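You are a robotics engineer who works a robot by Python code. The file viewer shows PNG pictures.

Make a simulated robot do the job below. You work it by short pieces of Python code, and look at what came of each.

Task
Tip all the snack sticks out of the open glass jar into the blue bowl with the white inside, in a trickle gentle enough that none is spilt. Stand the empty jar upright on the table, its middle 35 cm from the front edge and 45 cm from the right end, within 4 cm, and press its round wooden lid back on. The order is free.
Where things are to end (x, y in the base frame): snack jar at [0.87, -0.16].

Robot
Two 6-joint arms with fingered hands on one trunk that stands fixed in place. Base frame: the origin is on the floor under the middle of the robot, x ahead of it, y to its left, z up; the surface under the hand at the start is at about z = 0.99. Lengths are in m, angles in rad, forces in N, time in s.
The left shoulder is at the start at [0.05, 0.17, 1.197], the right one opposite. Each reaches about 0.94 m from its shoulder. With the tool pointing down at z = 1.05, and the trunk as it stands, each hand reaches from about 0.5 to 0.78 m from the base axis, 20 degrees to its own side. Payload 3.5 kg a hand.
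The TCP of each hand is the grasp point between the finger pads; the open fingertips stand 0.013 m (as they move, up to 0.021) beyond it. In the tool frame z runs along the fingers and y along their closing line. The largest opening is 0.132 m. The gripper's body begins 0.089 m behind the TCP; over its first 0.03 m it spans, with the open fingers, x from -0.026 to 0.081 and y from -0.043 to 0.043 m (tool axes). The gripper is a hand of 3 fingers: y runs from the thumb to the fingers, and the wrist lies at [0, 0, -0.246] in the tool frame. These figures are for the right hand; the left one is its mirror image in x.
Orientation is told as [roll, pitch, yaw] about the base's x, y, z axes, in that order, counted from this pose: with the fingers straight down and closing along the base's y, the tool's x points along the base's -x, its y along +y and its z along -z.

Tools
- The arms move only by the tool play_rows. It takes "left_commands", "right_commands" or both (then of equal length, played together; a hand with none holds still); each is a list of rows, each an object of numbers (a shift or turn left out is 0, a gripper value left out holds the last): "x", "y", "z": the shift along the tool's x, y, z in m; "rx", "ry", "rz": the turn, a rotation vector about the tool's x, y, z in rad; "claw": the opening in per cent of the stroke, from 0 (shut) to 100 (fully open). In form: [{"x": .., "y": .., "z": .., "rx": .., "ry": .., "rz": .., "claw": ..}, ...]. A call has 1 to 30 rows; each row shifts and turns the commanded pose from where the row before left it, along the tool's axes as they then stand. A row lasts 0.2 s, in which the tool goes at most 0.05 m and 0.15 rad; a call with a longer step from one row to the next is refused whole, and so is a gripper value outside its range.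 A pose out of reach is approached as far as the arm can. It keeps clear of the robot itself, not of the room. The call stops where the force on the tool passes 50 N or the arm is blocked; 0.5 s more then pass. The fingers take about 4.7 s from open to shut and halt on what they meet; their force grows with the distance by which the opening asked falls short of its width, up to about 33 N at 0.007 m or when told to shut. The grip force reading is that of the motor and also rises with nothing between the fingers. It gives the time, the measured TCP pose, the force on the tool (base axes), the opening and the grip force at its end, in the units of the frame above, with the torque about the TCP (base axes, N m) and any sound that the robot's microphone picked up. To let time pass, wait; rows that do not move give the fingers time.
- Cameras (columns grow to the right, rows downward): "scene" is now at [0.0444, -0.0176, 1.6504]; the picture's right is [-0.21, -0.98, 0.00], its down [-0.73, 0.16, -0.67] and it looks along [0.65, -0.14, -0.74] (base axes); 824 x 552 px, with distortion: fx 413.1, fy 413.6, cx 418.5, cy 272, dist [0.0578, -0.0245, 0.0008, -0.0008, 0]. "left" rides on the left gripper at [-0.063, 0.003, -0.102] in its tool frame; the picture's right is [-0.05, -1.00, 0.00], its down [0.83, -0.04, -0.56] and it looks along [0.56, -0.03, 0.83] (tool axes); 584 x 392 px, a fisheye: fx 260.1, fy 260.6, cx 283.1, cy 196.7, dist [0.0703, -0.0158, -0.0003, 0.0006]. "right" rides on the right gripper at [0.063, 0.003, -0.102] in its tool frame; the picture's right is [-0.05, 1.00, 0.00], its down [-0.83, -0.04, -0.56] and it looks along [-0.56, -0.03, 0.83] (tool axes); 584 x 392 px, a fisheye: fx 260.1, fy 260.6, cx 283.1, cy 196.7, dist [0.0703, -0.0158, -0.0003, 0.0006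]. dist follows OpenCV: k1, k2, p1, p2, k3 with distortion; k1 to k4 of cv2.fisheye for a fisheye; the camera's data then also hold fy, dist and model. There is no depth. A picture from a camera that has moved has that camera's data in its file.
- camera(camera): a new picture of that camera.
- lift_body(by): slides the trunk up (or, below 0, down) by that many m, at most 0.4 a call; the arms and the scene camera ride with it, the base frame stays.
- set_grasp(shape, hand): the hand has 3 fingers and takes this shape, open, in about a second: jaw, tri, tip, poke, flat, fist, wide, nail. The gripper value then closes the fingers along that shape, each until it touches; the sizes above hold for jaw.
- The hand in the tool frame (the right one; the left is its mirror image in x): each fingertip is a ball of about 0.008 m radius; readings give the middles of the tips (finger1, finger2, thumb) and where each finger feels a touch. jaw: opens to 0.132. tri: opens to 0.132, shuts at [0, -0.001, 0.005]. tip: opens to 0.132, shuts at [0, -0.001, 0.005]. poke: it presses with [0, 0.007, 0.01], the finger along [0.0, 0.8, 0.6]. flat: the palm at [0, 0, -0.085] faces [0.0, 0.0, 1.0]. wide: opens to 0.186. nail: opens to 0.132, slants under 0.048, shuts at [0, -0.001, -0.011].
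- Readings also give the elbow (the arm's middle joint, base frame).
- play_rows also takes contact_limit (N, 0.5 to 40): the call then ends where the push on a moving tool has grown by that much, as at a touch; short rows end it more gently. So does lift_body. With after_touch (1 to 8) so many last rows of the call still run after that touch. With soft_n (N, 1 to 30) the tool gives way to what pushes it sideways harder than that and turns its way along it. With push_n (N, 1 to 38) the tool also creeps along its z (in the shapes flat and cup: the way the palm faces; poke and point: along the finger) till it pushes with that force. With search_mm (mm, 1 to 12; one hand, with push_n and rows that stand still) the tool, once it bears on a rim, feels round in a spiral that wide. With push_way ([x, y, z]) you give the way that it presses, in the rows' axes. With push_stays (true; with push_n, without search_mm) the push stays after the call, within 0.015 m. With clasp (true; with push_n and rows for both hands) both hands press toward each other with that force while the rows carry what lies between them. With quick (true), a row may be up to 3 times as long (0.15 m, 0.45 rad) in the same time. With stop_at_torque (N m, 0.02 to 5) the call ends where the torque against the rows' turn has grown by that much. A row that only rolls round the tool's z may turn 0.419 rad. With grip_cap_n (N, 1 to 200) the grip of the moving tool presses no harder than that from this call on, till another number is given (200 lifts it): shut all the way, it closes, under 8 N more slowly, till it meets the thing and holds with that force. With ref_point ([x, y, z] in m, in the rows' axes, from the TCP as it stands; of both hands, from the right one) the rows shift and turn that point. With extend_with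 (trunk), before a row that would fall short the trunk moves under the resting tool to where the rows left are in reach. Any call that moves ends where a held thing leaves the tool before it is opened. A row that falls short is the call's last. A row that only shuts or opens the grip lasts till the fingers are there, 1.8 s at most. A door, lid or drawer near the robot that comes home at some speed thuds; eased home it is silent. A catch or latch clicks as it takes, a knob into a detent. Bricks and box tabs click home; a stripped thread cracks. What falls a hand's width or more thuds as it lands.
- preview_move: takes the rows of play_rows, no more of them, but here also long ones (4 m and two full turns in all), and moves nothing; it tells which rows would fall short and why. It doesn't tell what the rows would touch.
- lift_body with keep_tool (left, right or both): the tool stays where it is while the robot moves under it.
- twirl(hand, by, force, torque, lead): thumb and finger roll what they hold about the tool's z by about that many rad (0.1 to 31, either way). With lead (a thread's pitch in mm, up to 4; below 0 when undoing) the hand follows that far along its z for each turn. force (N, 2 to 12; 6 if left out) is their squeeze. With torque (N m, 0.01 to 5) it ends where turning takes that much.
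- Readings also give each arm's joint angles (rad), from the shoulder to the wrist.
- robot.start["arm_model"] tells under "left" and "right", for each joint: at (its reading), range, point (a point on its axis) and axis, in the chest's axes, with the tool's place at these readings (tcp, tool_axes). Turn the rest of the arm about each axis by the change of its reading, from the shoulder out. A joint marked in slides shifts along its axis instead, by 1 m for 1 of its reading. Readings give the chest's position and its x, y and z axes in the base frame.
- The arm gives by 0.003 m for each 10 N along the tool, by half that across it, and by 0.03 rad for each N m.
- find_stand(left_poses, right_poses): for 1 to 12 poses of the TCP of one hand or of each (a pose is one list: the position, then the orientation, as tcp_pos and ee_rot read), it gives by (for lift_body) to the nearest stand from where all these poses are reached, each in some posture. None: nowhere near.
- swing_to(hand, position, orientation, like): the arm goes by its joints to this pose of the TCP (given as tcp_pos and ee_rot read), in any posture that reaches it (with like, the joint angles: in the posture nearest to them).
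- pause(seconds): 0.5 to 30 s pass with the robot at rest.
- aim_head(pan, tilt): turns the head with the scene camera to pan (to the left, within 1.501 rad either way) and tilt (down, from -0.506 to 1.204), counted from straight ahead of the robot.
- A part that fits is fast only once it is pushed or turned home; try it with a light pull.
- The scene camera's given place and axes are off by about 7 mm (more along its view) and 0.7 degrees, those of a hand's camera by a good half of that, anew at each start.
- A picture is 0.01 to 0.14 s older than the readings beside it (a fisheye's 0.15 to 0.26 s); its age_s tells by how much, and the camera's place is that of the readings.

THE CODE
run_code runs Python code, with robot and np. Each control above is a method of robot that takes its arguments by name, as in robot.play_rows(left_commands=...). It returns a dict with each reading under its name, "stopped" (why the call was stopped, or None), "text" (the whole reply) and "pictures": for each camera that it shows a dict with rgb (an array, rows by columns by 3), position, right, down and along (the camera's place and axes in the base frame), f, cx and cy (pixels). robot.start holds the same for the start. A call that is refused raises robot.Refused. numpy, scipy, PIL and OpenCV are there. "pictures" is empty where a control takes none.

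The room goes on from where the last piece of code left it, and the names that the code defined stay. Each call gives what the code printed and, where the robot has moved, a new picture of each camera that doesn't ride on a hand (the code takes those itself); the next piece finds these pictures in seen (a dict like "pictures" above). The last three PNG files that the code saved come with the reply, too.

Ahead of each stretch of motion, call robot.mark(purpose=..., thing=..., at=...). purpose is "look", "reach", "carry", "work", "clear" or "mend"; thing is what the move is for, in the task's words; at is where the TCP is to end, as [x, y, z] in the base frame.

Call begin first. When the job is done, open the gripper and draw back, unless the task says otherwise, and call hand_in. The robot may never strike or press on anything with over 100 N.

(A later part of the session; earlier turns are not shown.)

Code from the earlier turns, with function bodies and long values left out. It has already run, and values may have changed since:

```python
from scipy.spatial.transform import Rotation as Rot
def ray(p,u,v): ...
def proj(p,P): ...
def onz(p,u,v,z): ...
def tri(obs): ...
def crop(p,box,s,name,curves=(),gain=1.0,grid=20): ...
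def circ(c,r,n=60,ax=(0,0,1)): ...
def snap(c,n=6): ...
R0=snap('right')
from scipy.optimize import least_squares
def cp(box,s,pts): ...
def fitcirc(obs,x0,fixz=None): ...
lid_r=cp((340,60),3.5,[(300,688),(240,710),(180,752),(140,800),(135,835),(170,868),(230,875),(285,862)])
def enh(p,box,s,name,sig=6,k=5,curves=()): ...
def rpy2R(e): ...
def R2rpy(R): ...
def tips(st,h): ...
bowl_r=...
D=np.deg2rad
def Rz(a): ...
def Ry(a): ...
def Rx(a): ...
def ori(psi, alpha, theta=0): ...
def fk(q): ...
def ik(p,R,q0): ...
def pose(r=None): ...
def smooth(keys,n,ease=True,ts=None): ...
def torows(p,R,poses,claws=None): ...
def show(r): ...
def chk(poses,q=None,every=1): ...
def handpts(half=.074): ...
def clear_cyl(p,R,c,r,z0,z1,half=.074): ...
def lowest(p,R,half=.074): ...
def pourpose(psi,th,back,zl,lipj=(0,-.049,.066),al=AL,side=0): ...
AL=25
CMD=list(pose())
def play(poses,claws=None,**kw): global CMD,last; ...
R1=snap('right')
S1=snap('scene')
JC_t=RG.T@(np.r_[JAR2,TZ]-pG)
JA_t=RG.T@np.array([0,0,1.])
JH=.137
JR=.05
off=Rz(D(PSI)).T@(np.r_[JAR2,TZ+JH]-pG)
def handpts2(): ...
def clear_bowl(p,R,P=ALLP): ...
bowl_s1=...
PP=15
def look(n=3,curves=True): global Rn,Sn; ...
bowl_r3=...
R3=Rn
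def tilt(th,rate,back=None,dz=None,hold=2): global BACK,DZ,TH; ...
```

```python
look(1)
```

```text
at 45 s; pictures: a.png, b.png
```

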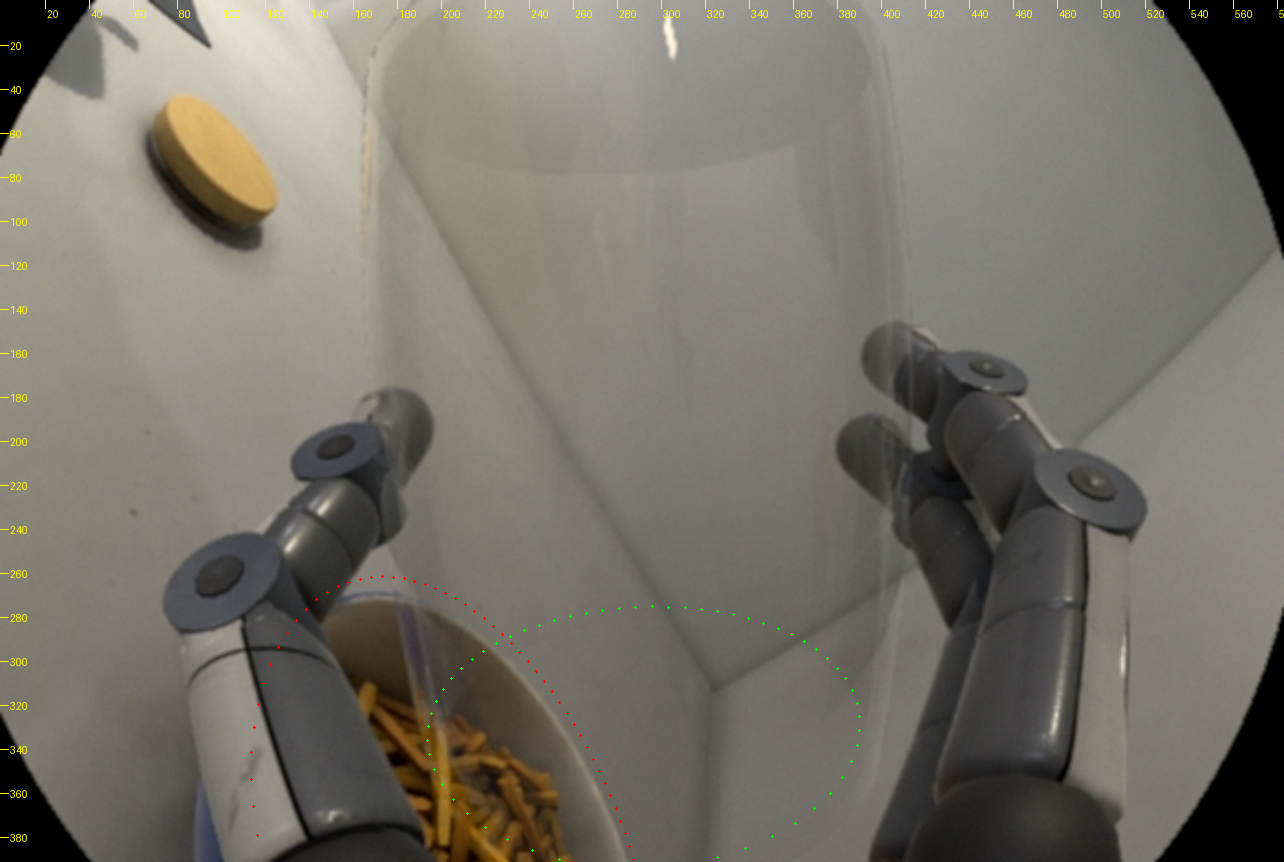

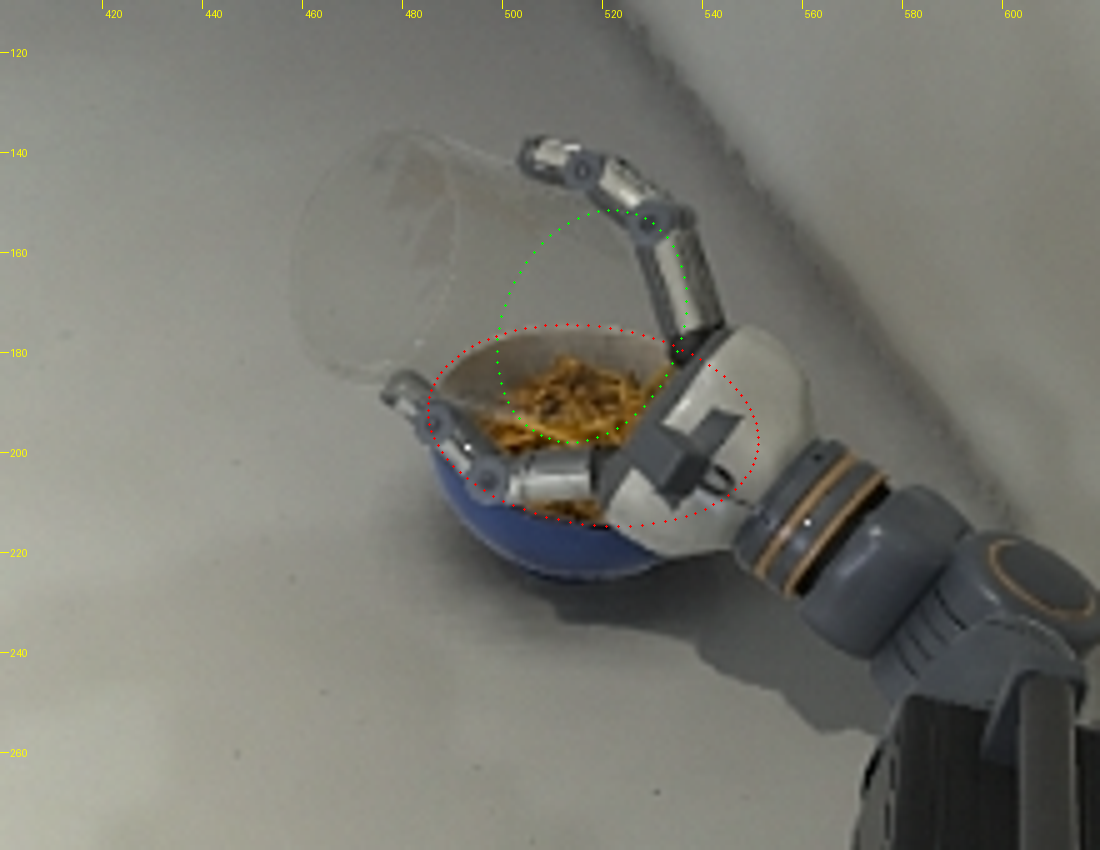

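```python
TGT=np.array([.866,-.168]);PPL=15
offb=Rz(D(PPL))@np.array([off[0],off[1]-.001,0])
pl=np.r_[TGT-offb[:2],1.061]
c0=CMD[0]
K=smooth([[*c0,PP,121],[c0[0]+.006,c0[1]+.03,c0[2]+.022,PP,100],[.80,-.225,1.145,PPL,45],[pl[0]-.004,pl[1]-.003,1.095,PPL,3],[pl[0],pl[1],1.073,PPL,0]],27,ts=[0,.2,.55,.86,1])
poses=[(k[:3],ori(k[3],AL,k[4])) for k in K]
chk(poses,every=4);print(np.array([clear_bowl(*x)[0] for x in poses]),np.array([clear_bowl(*x)[2] for x in poses]))
rows=torows(*CMD,poses);mr=max(np.linalg.norm([r['rx'],r['ry'],r['rz']]) for r in rows);print(mr)
pv=robot.preview_move(right_commands=rows)['text'];print(pv)
if mr<.15 and pv.startswith('every row') and min(clear_bowl(*x)[0] for x in poses)>.012:
    robot.mark(purpose='carry',thing='empty snack jar',at=pl.tolist())
    r=play(poses);look(4)
    crop(Sn,(300,110,660,320),4,'b.png',[],gain=1.5)
    p,R=pose()
    enh(Rn,(120,0,460,392),3.5,'c.png',5,8,[(circ(p+R@(JC_t+JA_t*h),JR,90,R@JA_t),c) for h,c in[(0,'red'),(JH,'lime')]])
```

```text
0 [ 0.7373 -0.3312  1.1475] [ 0.55  1.4   0.    0.17  1.85 -1.25 -1.35] wrist [ 0.545 -0.476  1.096]
4 [ 0.7399 -0.3159  1.1628] [ 0.54  1.46  0.    0.17  1.76 -1.24 -1.44] wrist [ 0.55  -0.469  1.129]
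8 [ 0.7511 -0.286   1.165 ] [ 0.49  1.52  0.    0.16  1.57 -1.19 -1.65] wrist [ 0.563 -0.444  1.169]
12 [ 0.7854 -0.2409  1.1517] [ 0.37  1.59  0.    0.16  1.28 -1.03 -1.94] wrist [ 0.593 -0.382  1.209]
16 [ 0.8291 -0.1994  1.1289] [ 0.22  1.62  0.    0.17  0.96 -0.8  -2.17] wrist [ 0.625 -0.301  1.223]
20 [ 0.8655 -0.1721  1.0982] [ 0.11  1.58  0.    0.19  0.69 -0.59 -2.28] wrist [ 0.652 -0.237  1.202]
24 [ 0.8705 -0.1683  1.0786] [ 0.09  1.55  0.    0.19  0.67 -0.54 -2.32] wrist [ 0.655 -0.226  1.183]
26 [ 0.8708 -0.1681  1.073 ] [ 0.09  1.54  0.    0.19  0.67 -0.53 -2.33] wrist [ 0.655 -0.226  1.177]
[0.0189 0.0216 0.0246 0.0278 0.0309 0.0335 0.0349 0.0354 0.0359 0.0368 0.0388 0.0422 0.0471 0.0533 0.0604 0.0692 0.0794 0.0901 0.0992 0.1028 0.104  0.103
 0.1018 0.1006 0.0994 0.0982 0.0972] [1.0511 1.0575 1.0653 1.0743 1.0841 1.09   1.0916 1.0922 1.0927 1.0934 1.0929 1.0831 1.0737 1.0658 1.0592 1.0524 1.046  1.0403 1.0354 1.0307 1.0261 1.0213
 1.0169 1.0129 1.0094 1.0061 1.0036]
0.14246686720372864
every row is in reach
right fingertips at the last pose, as now bent (base frame): [[0.856, -0.114, 1.062], [0.868, -0.114, 1.084], [0.888, -0.218, 1.074]]
stopped None | time_s 50.8 | right_tcp_pos [0.8706, -0.1673, 1.0762] | right_ee_rot [-0.014, -1.14, 0.277] | right_wrist_force [0.4, 0.2, -3.1] | right_ft_torque [0.0, -0.02, 0.01] | right_width 0.0897 | right_gripper_force 25.1 | right_shape jaw | right_fingertips [[0.0121, 0.0555, 0.0046], [-0.0123, 0.0517, 0.0061], [0.0, -0.0541, 0.0043]] | right_touch [[0.011, 0.0504, 0.006], [-0.0111, 0.0476, 0.0015], [0.0001, -0.0472, -0.0028]] | right_joint angles [0.089, 1.543, 0.0, 0.185, 0.67, -0.527, -2.33] | right_elbow [0.5538, -0.2173, 1.1843] | right joints allow a turn about the tool's z of [5.236, -0.698] | trunk travel left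 (down, up) [-0.682, 0.028] | chest position [0.0018, -0.0012, 1.1969] | 
err [-0.0002  0.0008  0.0032] [-0.0042 -0.0069  0.0025]
at 51 s; pictures: scene, a.png, b.png, c.png
```

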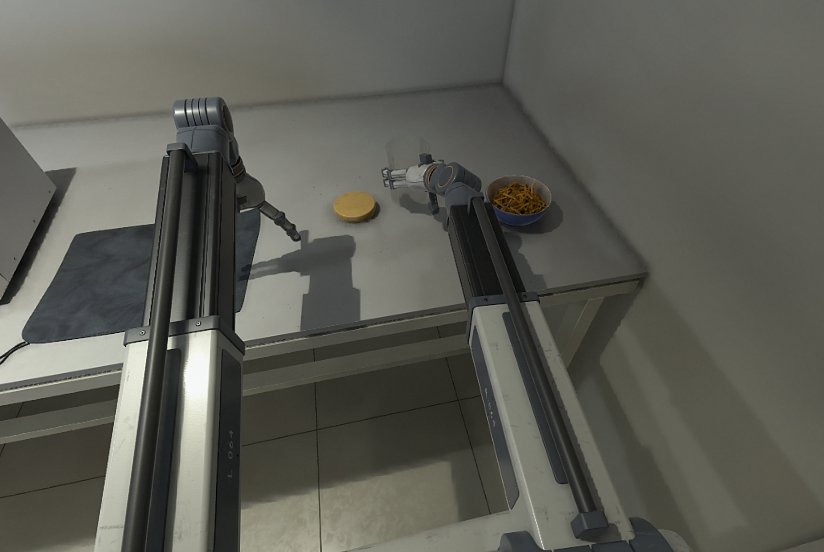

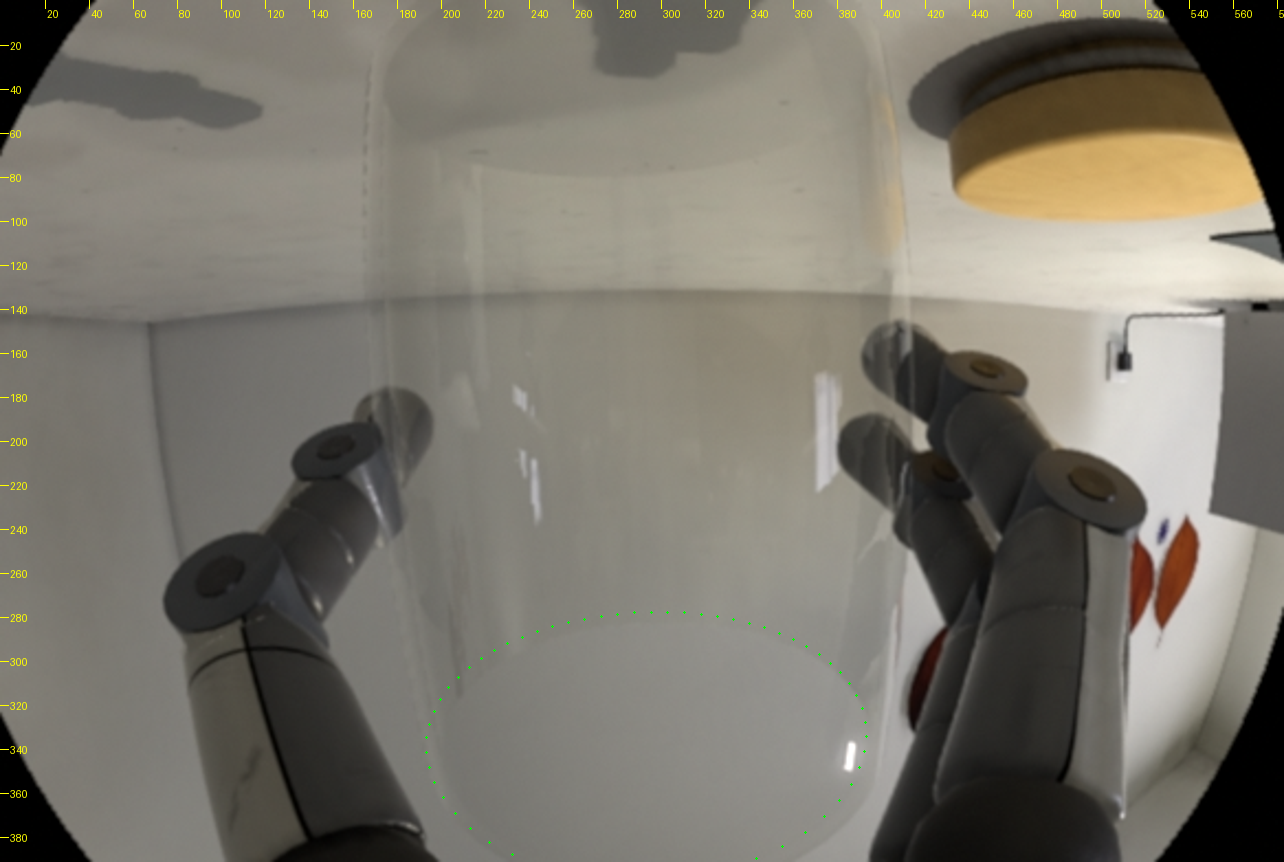

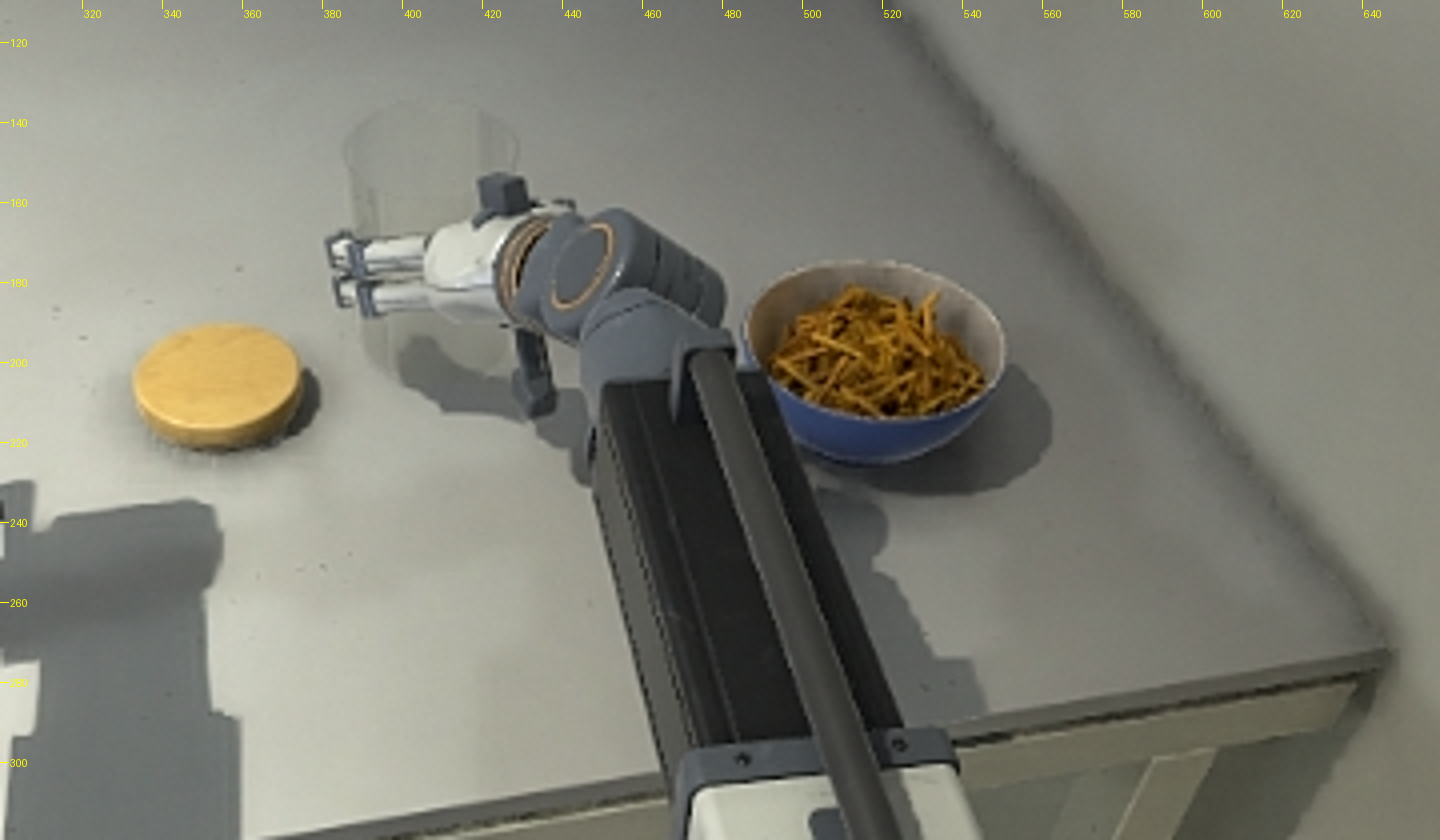

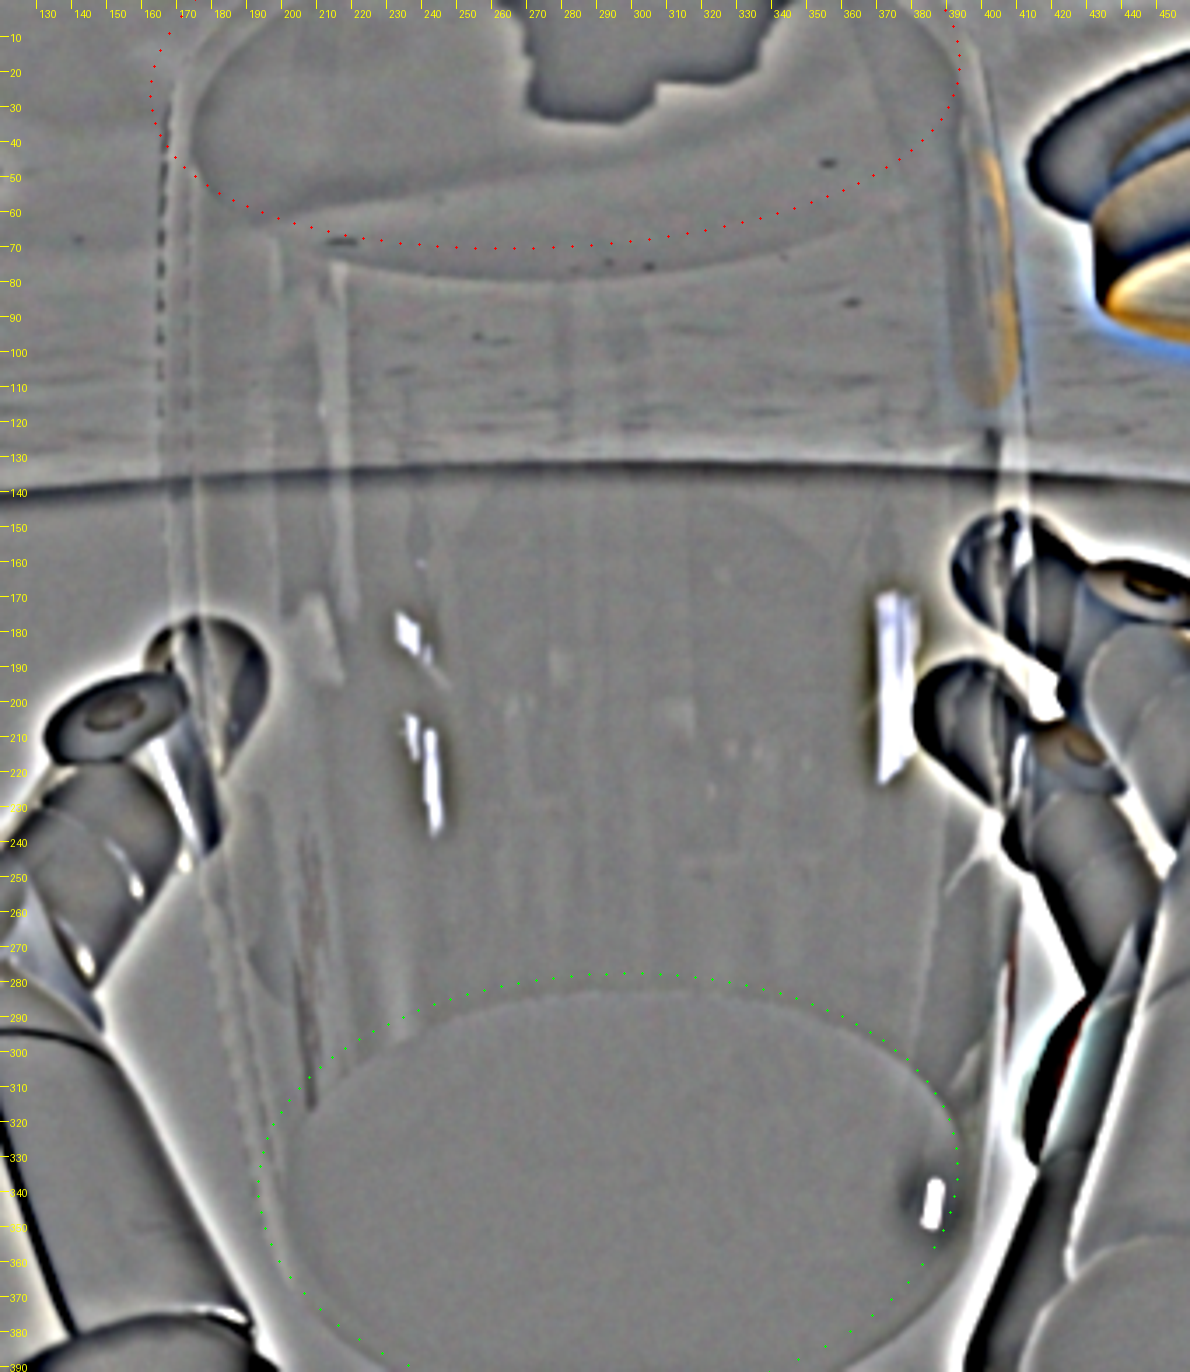

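```python
R4=Rn;S4=Sn
poses=[(np.r_[pl[:2],z],ori(PPL,AL)) for z in [1.069,1.065,1.062,1.060,1.0585,1.057,1.0555,1.054]]
r=play(poses,contact_limit=4)
crop(R4,(400,0,584,120),7,'a.png',[],gain=1.6,grid=10)
crop(S4,(320,180,390,235),14,'b.png',[],gain=1.4,grid=10)
```

```text
stopped stopped in row 8 (right hand): the force on the tool changed by as much as was asked; the commanded pose now lies on the row's line, as far along as the tool got | time_s 52.9 | right_tcp_pos [0.8711, -0.1667, 1.0613] | right_ee_rot [-0.009, -1.137, 0.273] | right_wrist_force [0.0, 0.5, -1.7] | right_ft_torque [0.06, 0.05, 0.0] | right_width 0.0897 | right_gripper_force 25.2 | right_shape jaw | right_fingertips [[0.0121, 0.0555, 0.0046], [-0.0123, 0.0517, 0.0061], [0.0, -0.0541, 0.0043]] | right_touch [[0.0115, 0.0498, 0.0063], [-0.0107, 0.0478, 0.0015], [0.0001, -0.0477, -0.003]] | right_joint angles [0.089, 1.52, 0.0, 0.187, 0.695, -0.51, -2.356] | right_elbow [0.5531, -0.2148, 1.1711] | right joints allow a turn about the tool's z of [5.236, -0.524] | trunk travel left (down, up) [-0.682, 0.028] | chest position [0.0017, -0.0012, 1.1968] | stopped in row 8 (right hand) the force on the tool changed by as much as was asked; the commanded pose now lies on the row's line, as far along as the tool got | 
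err [0.0003 0.0014 0.0073] [-0.003  -0.0034  0.003 ]
at 53 s; pictures: scene, a.png, b.png
```

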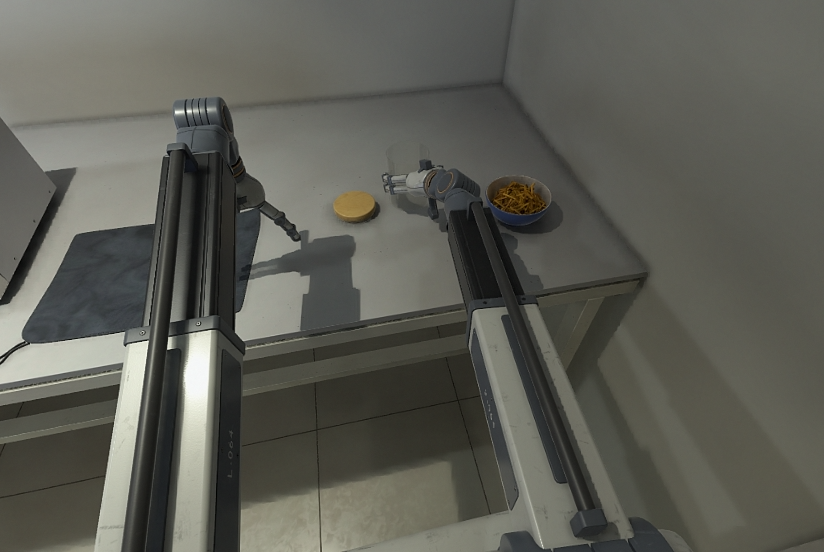

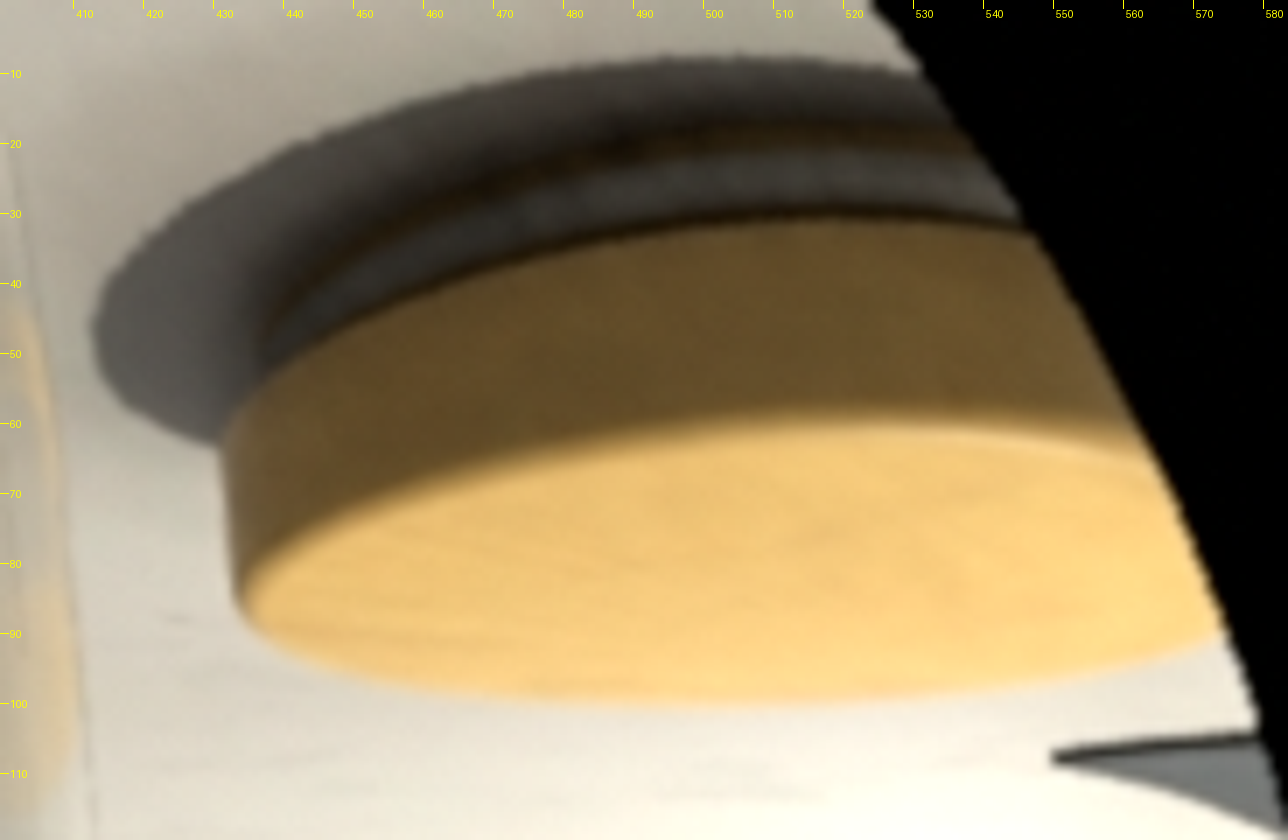

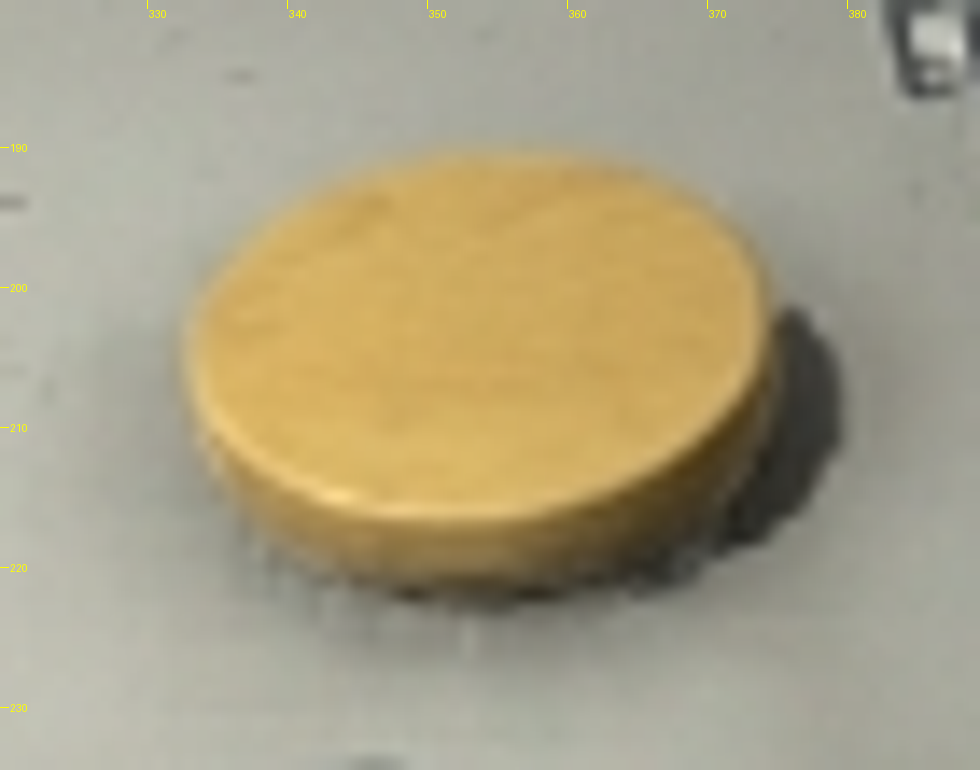

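```python
pJ,RJ=pose()
lid_r4=cp((400,0),7,[(245,597),(290,550),(380,503),(500,461),(650,430),(800,417),(950,419),(1100,443),(280,642),(380,683),(520,704),(700,711),(900,699),(1080,673),(1200,643)])
lid_r4b=cp((400,0),7,[(225,432),(290,365),(400,307),(550,254),(700,226),(850,217),(1000,229)])
lid_r4c=cp((400,0),7,[(262,320),(300,270),(400,205),(550,150),(700,122),(850,118),(950,127)])
lid_s4=cp((320,180),14,[(186,355),(215,275),(300,200),(400,162),(520,147),(640,164),(730,220),(770,305),(745,385),(660,465),(540,513),(420,522),(300,495),(215,430)])
lid_r1=cp((140,90),14,[(308,640),(400,603),(560,564),(750,536),(950,521),(400,672),(600,683),(850,680)])
def corr(p,e):
    q=dict(p);A=np.c_[p['right'],p['down'],p['along']]
    q['position']=p['position']+A@e[:3];B=A@Rot.from_rotvec(e[3:]).as_matrix()
    q['right'],q['down'],q['along']=B.T;return q
def cres(p,pts,c,r,ax=(0,0,1)):
    uv=proj(p,circ(c,r,720,ax));pts=np.array(pts)
    i=np.linalg.norm(uv[None]-pts[:,None],axis=2).argmin(1)
    t=uv[(i+1)%720]-uv[i-1];t/=np.linalg.norm(t,axis=1)[:,None];e=pts-uv[i]
    return t[:,0]*e[:,1]-t[:,1]*e[:,0]
def res(x):
    eh,es,L,B=x[:6],x[6:12],x[12:16],x[16:20]
    o=[cres(corr(p,eh),pts,L[:3],L[3]) for p,pts in[(R0,lid_r),(R1,lid_r1),(R4,lid_r4)]]
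    o+=[2*cres(corr(S4,es),lid_s4,L[:3],L[3]),2*cres(corr(S1,es),bowl_s1,B[:3],B[3])]
    o+=[cres(corr(p,eh),pts,B[:3],B[3]) for p,pts in[(R0,bowl_r),(R3,bowl_r3)]]
    o+=[eh[:3]/.002,eh[3:]/.004,es[:3]/.004,es[3:]/.007]
    return np.concatenate(o)
s=least_squares(res,np.r_[np.zeros(12),.855,-.028,1.016,.05,.751,-.402,1.06,.075],x_scale=.01,diff_step=None)
print(s.x[:6],s.x[6:12],s.x[12:16],s.x[16:],s.fun.round(1))
EH,ES=s.x[:6],s.x[6:12];L=s.x[12:16]
for pts in(lid_r4b,lid_r4c):
    t=least_squares(lambda y:cres(corr(R4,EH),pts,(L[0],L[1],y[0]),y[1]),[1.0,.048],x_scale=.01);print(t.x,t.fun.round(1))
print(fitcirc([(R0,lid_r),(R1,lid_r1),(R4,lid_r4),(S4,lid_s4)],[.855,-.028,1.016,.05]))
```

```text
[-0.0016 -0.0009  0.0046  0.0069  0.0007 -0.009 ] [-0.0006 -0.0003  0.002  -0.0024 -0.0011 -0.0042] [ 0.8494 -0.028   1.0158  0.0497] [ 0.7507 -0.3994  1.0601  0.0736] [-1.2 -0.6 -0.6  0.6  1.  -0.  -0.1 -0.6  0.4 -0.5  0.1  0.7  0.9  0.5  0.6  0.7 -0.5 -0.9 -0.5  0.2  0.6  0.6  0.4 -0.3 -1.   0.3  0.7  0.7  0.1 -0.5 -0.6
  0.1 -0.3 -0.   0.   0.4  1.   0.6 -0.  -0.7 -0.3  0.4  0.7  0.7  0.1  0.7 -0.3 -0.2 -0.3  0.2 -0.3 -0.1  0.5  0.3 -0.1 -0.6 -0.6  0.2 -0.   1.2  0.5 -0.6
 -0.2  0.4 -0.3 -0.4  0.9  1.2  0.3 -0.3  0.7 -1.1 -0.1 -0.4  0.  -0.1  0.1  1.7 -2.4 -1.8  0.9 -0.8 -0.5  2.3  1.7  0.2 -2.3 -0.2 -0.1  0.5 -0.3 -0.2 -0.6]
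[1.0017 0.0503] [ 0.2 -0.3 -0.5  0.1  0.3  0.2 -0.1]
[0.9919 0.0465] [-0.1  0.3  0.3  0.3  0.1 -0.4 -0.5]
(array([ 0.8499, -0.0261,  1.0177,  0.0502]), array([-4.8, -4. , -3.4, -0.8,  1.8,  3. ,  3.2,  2.6,  1.7,  1. ,  1.5,  1.9,  2. , -0.4, -0.1,  0.2, -4.6, -2.3, -0.7,  0.9,  2.1,  2.6,  3. ,  3. , -3.6,
       -0.8,  0.5,  1.1,  1. ,  1. ,  1.9, -1.9, -1.3, -0.3,  0.2,  0.9,  1.6,  1.8,  1.6,  0.8,  0.1, -0.1, -0.5, -1.1, -1.9]))
at 53 s; pictures: none, as the robot has not moved
```

```python
CMD=[np.r_[pl[:2],1.0595],ori(PPL,AL)]
JN=np.array([.870,-.167]);LID=L[:2].copy();TZ=.992;AL2=55;PL=10
RL=ori(PL,AL2)
gl=np.r_[LID,1.0078]-RL@np.array([0,-.0005,.005]);print(gl)
h15=np.array([np.cos(D(PPL)),np.sin(D(PPL)),0])
c0=CMD[0]
K1=smooth([[*c0,PPL,AL],[*(c0-.05*h15+[0,0,.004]),PPL,AL+2],[.772,-.145,1.07,13,36],[.775,-.070,1.066,11,46],[.812,-.030,1.056,PL,53],[gl[0]-.008,gl[1]-.001,1.042,PL,AL2]],20,ts=[0,.2,.44,.66,.85,1])
poses=[(k[:3],ori(k[3],k[4])) for k in K1]
claws=[100]*12+list(np.linspace(100,89,5))+[89]*3
q=chk(poses+[(gl,RL)],every=4)
print(np.array([round(clear_cyl(p,R,JN,.05,TZ,1.13,.008+.066*c/100),3) for (p,R),c in zip(poses+[(gl,RL)],claws+[89])]))
print(np.array([round(lowest(p,R),3) for p,R in poses]))
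RP=ori(2,AL2)
for z in(1.135,1.165): chk([(np.r_[JN,z]-RP@np.array([0,0,.005]),RP)],q); print(ik(np.r_[JN,z]-RP@np.array([0,0,.005]),RP,q)[3])
print(robot.preview_move(right_commands=torows(*CMD,poses,claws))['text'])
```

```text
[ 0.8465 -0.028   1.0119]
0 [ 0.8652 -0.1713  1.0599] [ 0.1   1.52  0.    0.18  0.7  -0.52 -2.36] wrist [ 0.65  -0.229  1.164]
4 [ 0.825  -0.181   1.0633] [ 0.12  1.53  0.    0.15  0.67 -0.56 -2.34] wrist [ 0.613 -0.238  1.174]
8 [ 0.7721 -0.1463  1.07  ] [ 0.04  1.6   0.    0.11  0.34 -0.7  -1.99] wrist [ 0.578 -0.191  1.214]
12 [ 0.7779 -0.0606  1.0649] [-0.14  1.66  0.    0.15  0.04 -0.92 -1.63] wrist [ 0.614 -0.092  1.246]
16 [ 0.8225 -0.0294  1.0514] [-0.18  1.66  0.    0.22 -0.   -1.03 -1.56] wrist [ 0.68  -0.054  1.251]
20 [ 0.8465 -0.028   1.0119] [-0.18  1.6   0.    0.25 -0.   -0.99 -1.57] wrist [ 0.708 -0.053  1.213]
[0.003 0.005 0.01  0.016 0.023 0.032 0.034 0.036 0.034 0.026 0.021 0.022 0.024 0.025 0.025 0.023 0.022 0.019 0.018 0.017 0.016]
[1.025 1.026 1.027 1.029 1.032 1.036 1.043 1.048 1.049 1.049 1.048 1.047 1.045 1.042 1.039 1.036 1.032 1.029 1.025 1.023]
0 [ 0.8671 -0.1671  1.1391] [ 0.    1.78  0.    0.27  0.02 -1.17 -1.61] wrist [ 0.726 -0.172  1.341]
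0.2711436463601659
0 [ 0.8671 -0.1671  1.1691] [ 0.    1.82  0.    0.28  0.02 -1.21 -1.61] wrist [ 0.726 -0.172  1.371]
0.2780247128781909
every row is in reach
right fingertips at the last pose, as now bent (base frame): [[0.823, 0.025, 1.031], [0.843, 0.026, 1.044], [0.851, -0.081, 1.039]]
at 53 s; pictures: scene
```

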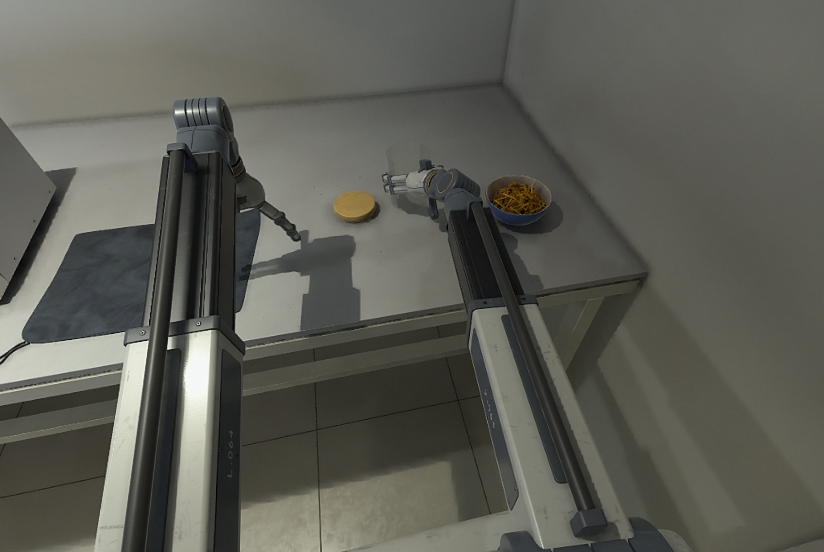

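```python
robot.mark(purpose='clear',thing='empty snack jar',at=poses[6][0].tolist())
r=play([tuple(CMD)]+poses[:7],[100]+claws[:7])
R5=snap('right',5)
if not r['stopped']:
    robot.mark(purpose='reach',thing='round wooden lid',at=gl.tolist())
    r=play(poses[7:],claws[7:])
R6=snap('right',5);S6=snap('scene',3)
jc=[(circ((*JN,z),.05,90),c) for z,c in [(.992,'red'),(1.129,'lime')]]
lc=[(circ((*LID,z),.05,90),c) for z,c in [(1.0158,'cyan')]]
enh(corr(R5,EH),(160,0,460,340),3.5,'a.png',5,8,jc)
crop(corr(R6,EH),(0,0,584,392),2.4,'b.png',jc+lc,gain=1.4)
crop(corr(S6,ES),(300,100,480,240),7,'c.png',jc+lc,gain=1.5)
```

```text
stopped None | time_s 56.0 | right_tcp_pos [0.7954, -0.1698, 1.0678] | right_ee_rot [-0.001, -1.054, 0.249] | right_wrist_force [1.1, 0.3, -0.1] | right_ft_torque [0.01, 0.0, 0.03] | right_width 0.1318 | right_gripper_force 0.1 | right_shape jaw | right_fingertips [[0.0119, 0.0738, 0.0056], [-0.0117, 0.0736, 0.0052], [0.0001, -0.0761, 0.004]] | right_joint angles [0.098, 1.559, 0.0, 0.119, 0.546, -0.6, -2.213] | right_elbow [0.4881, -0.2153, 1.191] | right joints allow a turn about the tool's z of [5.236, -0.698] | trunk travel left (down, up) [-0.682, 0.028] | chest position [0.0014, -0.0012, 1.1969] | 
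err [0.0011 0.0019 0.0009] [ 0.0018 -0.0091 -0.0033]
stopped None | time_s 58.9 | right_tcp_pos [0.8382, -0.0275, 1.0445] | right_ee_rot [0.0, -0.615, 0.174] | right_wrist_force [0.1, 0.3, -0.7] | right_ft_torque [0.0, 0.0, -0.01] | right_width 0.1132 | right_gripper_force 0.1 | right_shape jaw | right_fingertips [[0.0122, 0.0656, 0.0064], [-0.0117, 0.0661, 0.0062], [0.0006, -0.067, 0.0042]] | right_joint angles [-0.18, 1.644, 0.0, 0.239, -0.003, -1.028, -1.564] | right_elbow [0.5991, -0.0718, 1.2374] | right joints allow a turn about the tool's z of [4.538, -1.396] | trunk travel left (down, up) [-0.682, 0.028] | chest position [0.0013, -0.0005, 1.1966] | 
err [-0.0003  0.0015  0.0025] [ 0.0007 -0.0041 -0.0005]
at 59 s; pictures: scene, a.png, b.png, c.png
```

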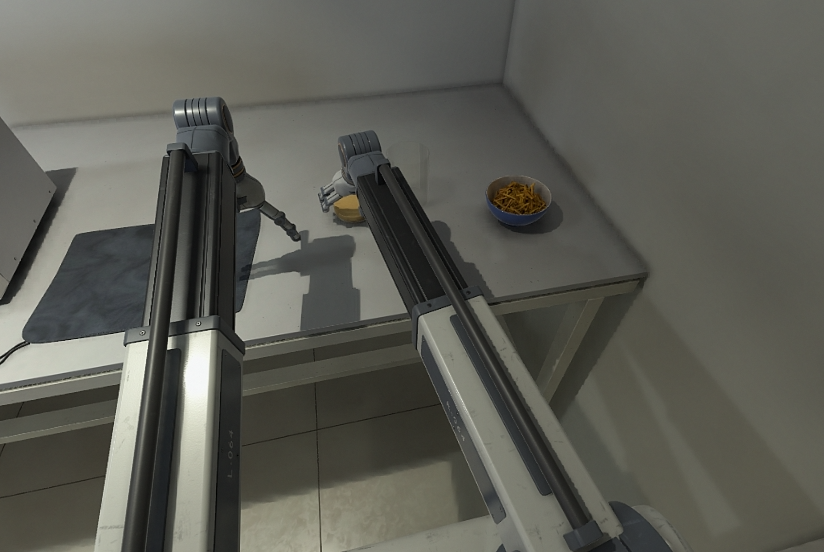

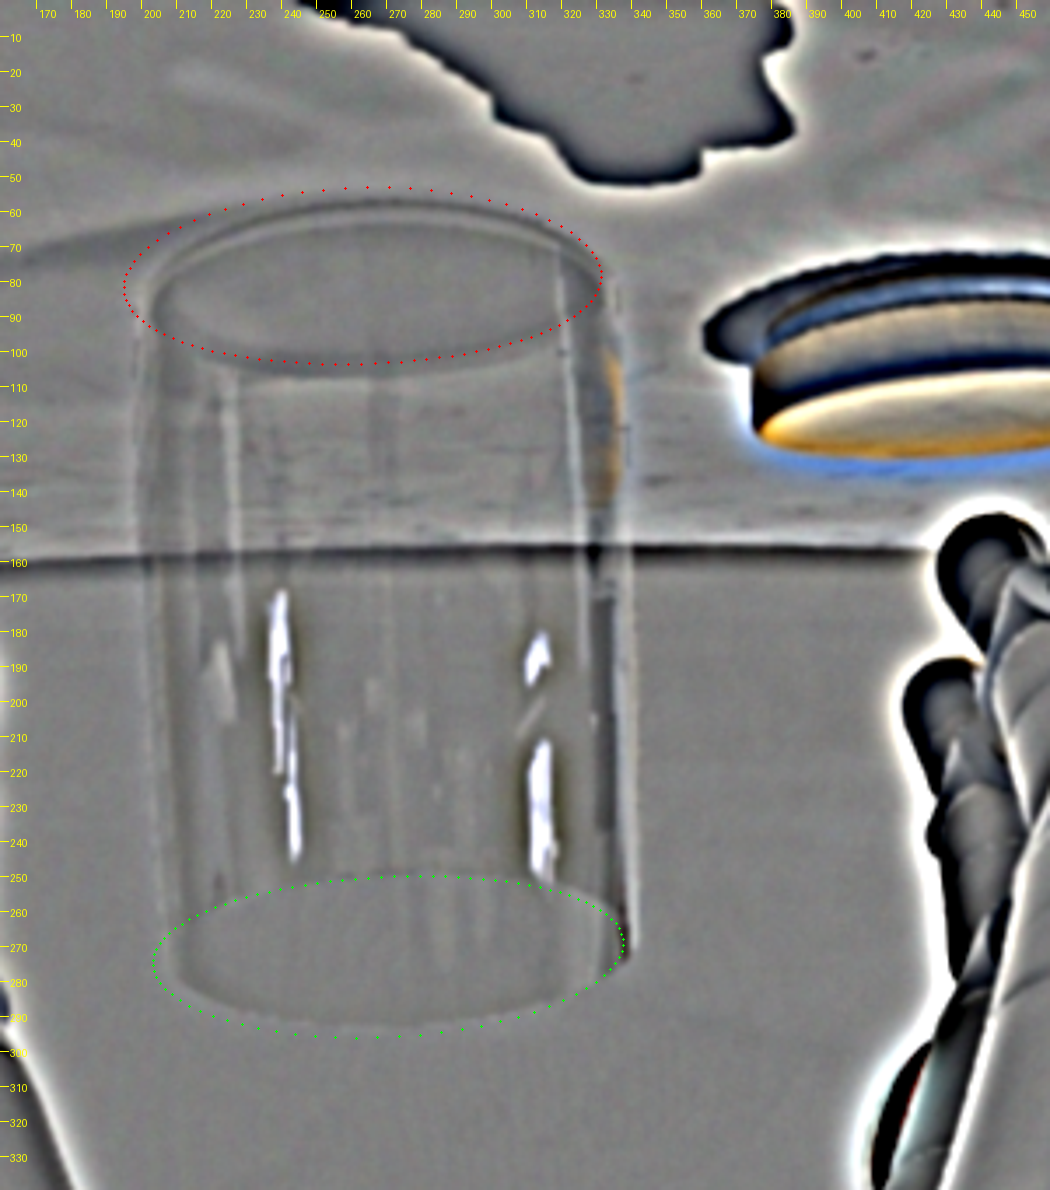

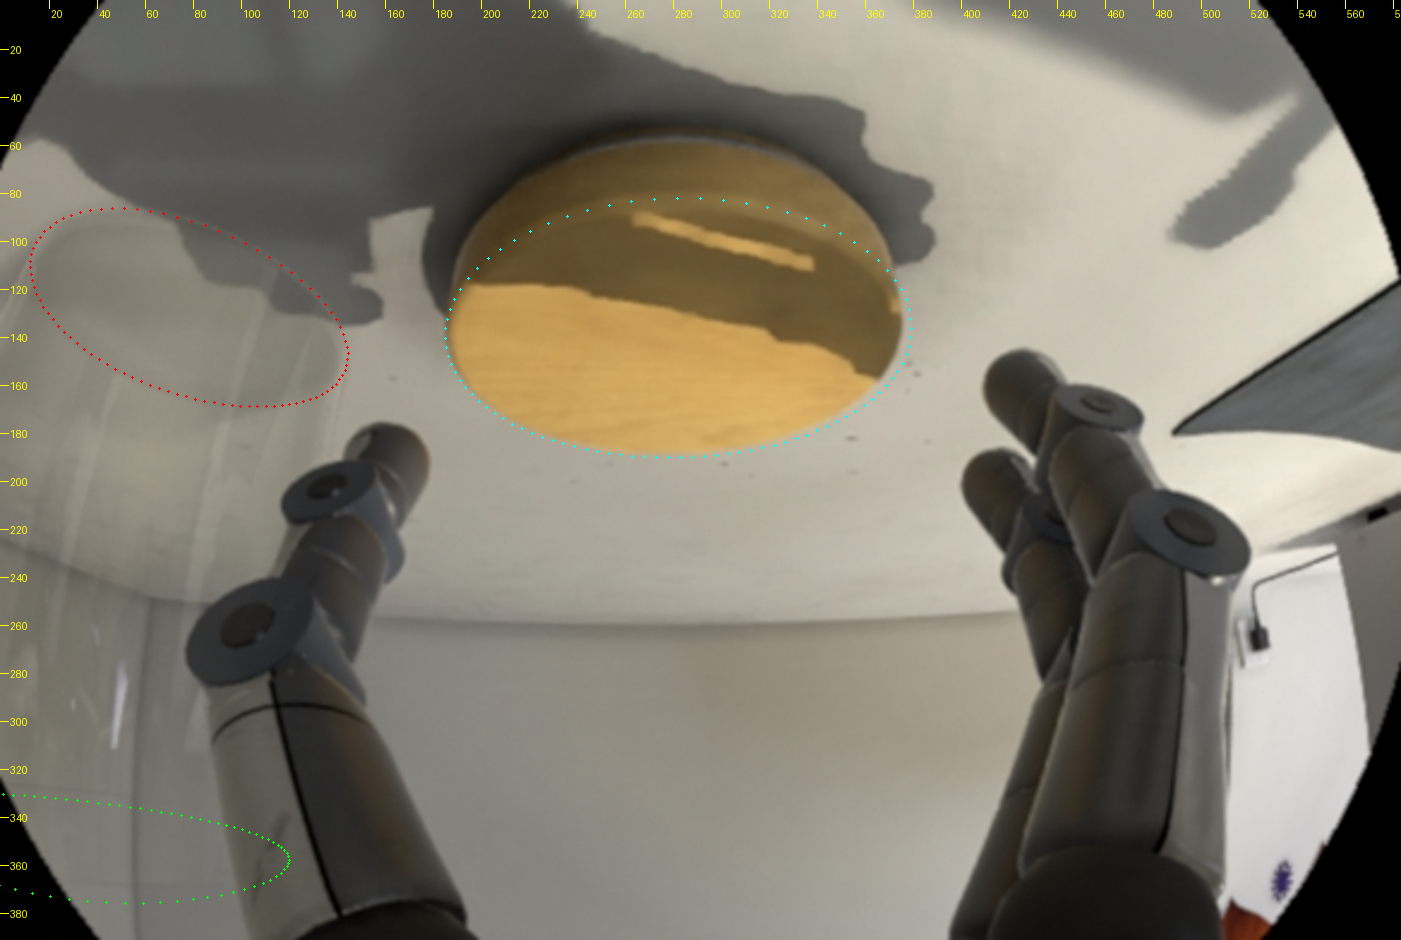

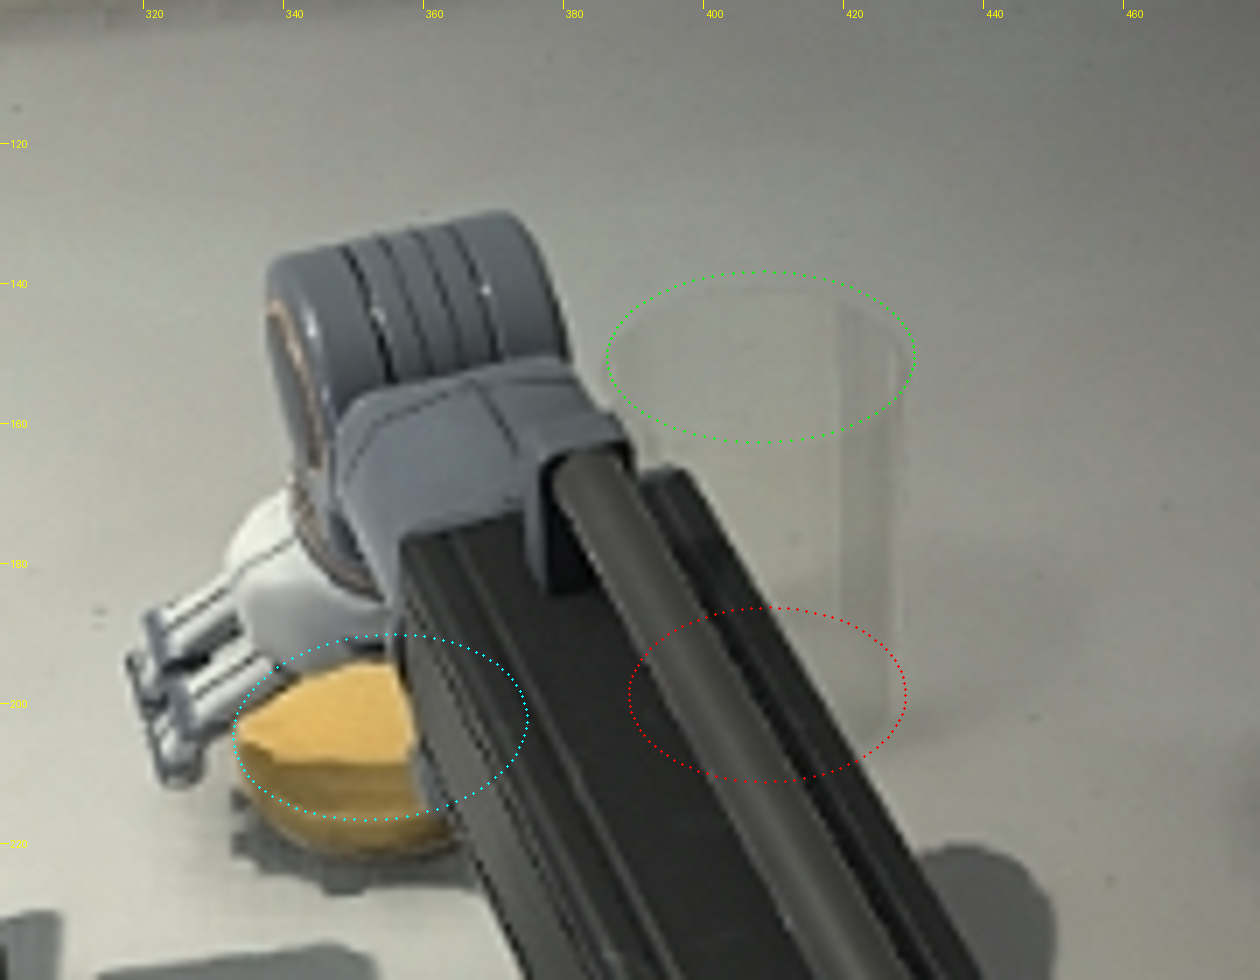

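```python
g=gl+np.array([0.0003,-.0015,0]);c0=CMD[0]
zs=[1.036,1.030,1.025,1.020,1.016,1.0135,1.012,1.0105]
poses=[(np.r_[c0[:2]+(g[:2]-c0[:2])*min(1,(i+1)/4),z],RL) for i,z in enumerate(zs)]
r=play(poses,contact_limit=3)
print(tips(r,'right'))
R7=snap('right',4)
crop(corr(R7,EH),(0,0,584,392),2.4,'b.png',lc+[(tips(r,'right'),'red')],gain=1.4)
```

```text
stopped None | time_s 61.7 | right_tcp_pos [0.848, -0.0286, 1.0112] | right_ee_rot [0.0, -0.615, 0.174] | right_wrist_force [-0.8, -0.2, 0.7] | right_ft_torque [-0.02, 0.01, -0.01] | right_width 0.1147 | right_gripper_force 0.1 | right_shape jaw | right_fingertips [[0.0121, 0.0669, 0.005], [-0.0117, 0.0661, 0.0062], [0.0006, -0.067, 0.0042]] | right_joint angles [-0.176, 1.595, 0.0, 0.246, 0.0, -0.979, -1.569] | right_elbow [0.6076, -0.0706, 1.2127] | right joints allow a turn about the tool's z of [4.538, -1.396] | trunk travel left (down, up) [-0.682, 0.028] | chest position [0.0014, -0.0005, 1.1966] | 
err [0.0012 0.0009 0.0007] [ 0.0007 -0.0041 -0.0005]
[[ 0.8295  0.0361  1.0001]
 [ 0.8495  0.0388  1.0129]
 [ 0.8615 -0.0943  1.0074]]
at 62 s; pictures: scene, b.png
```

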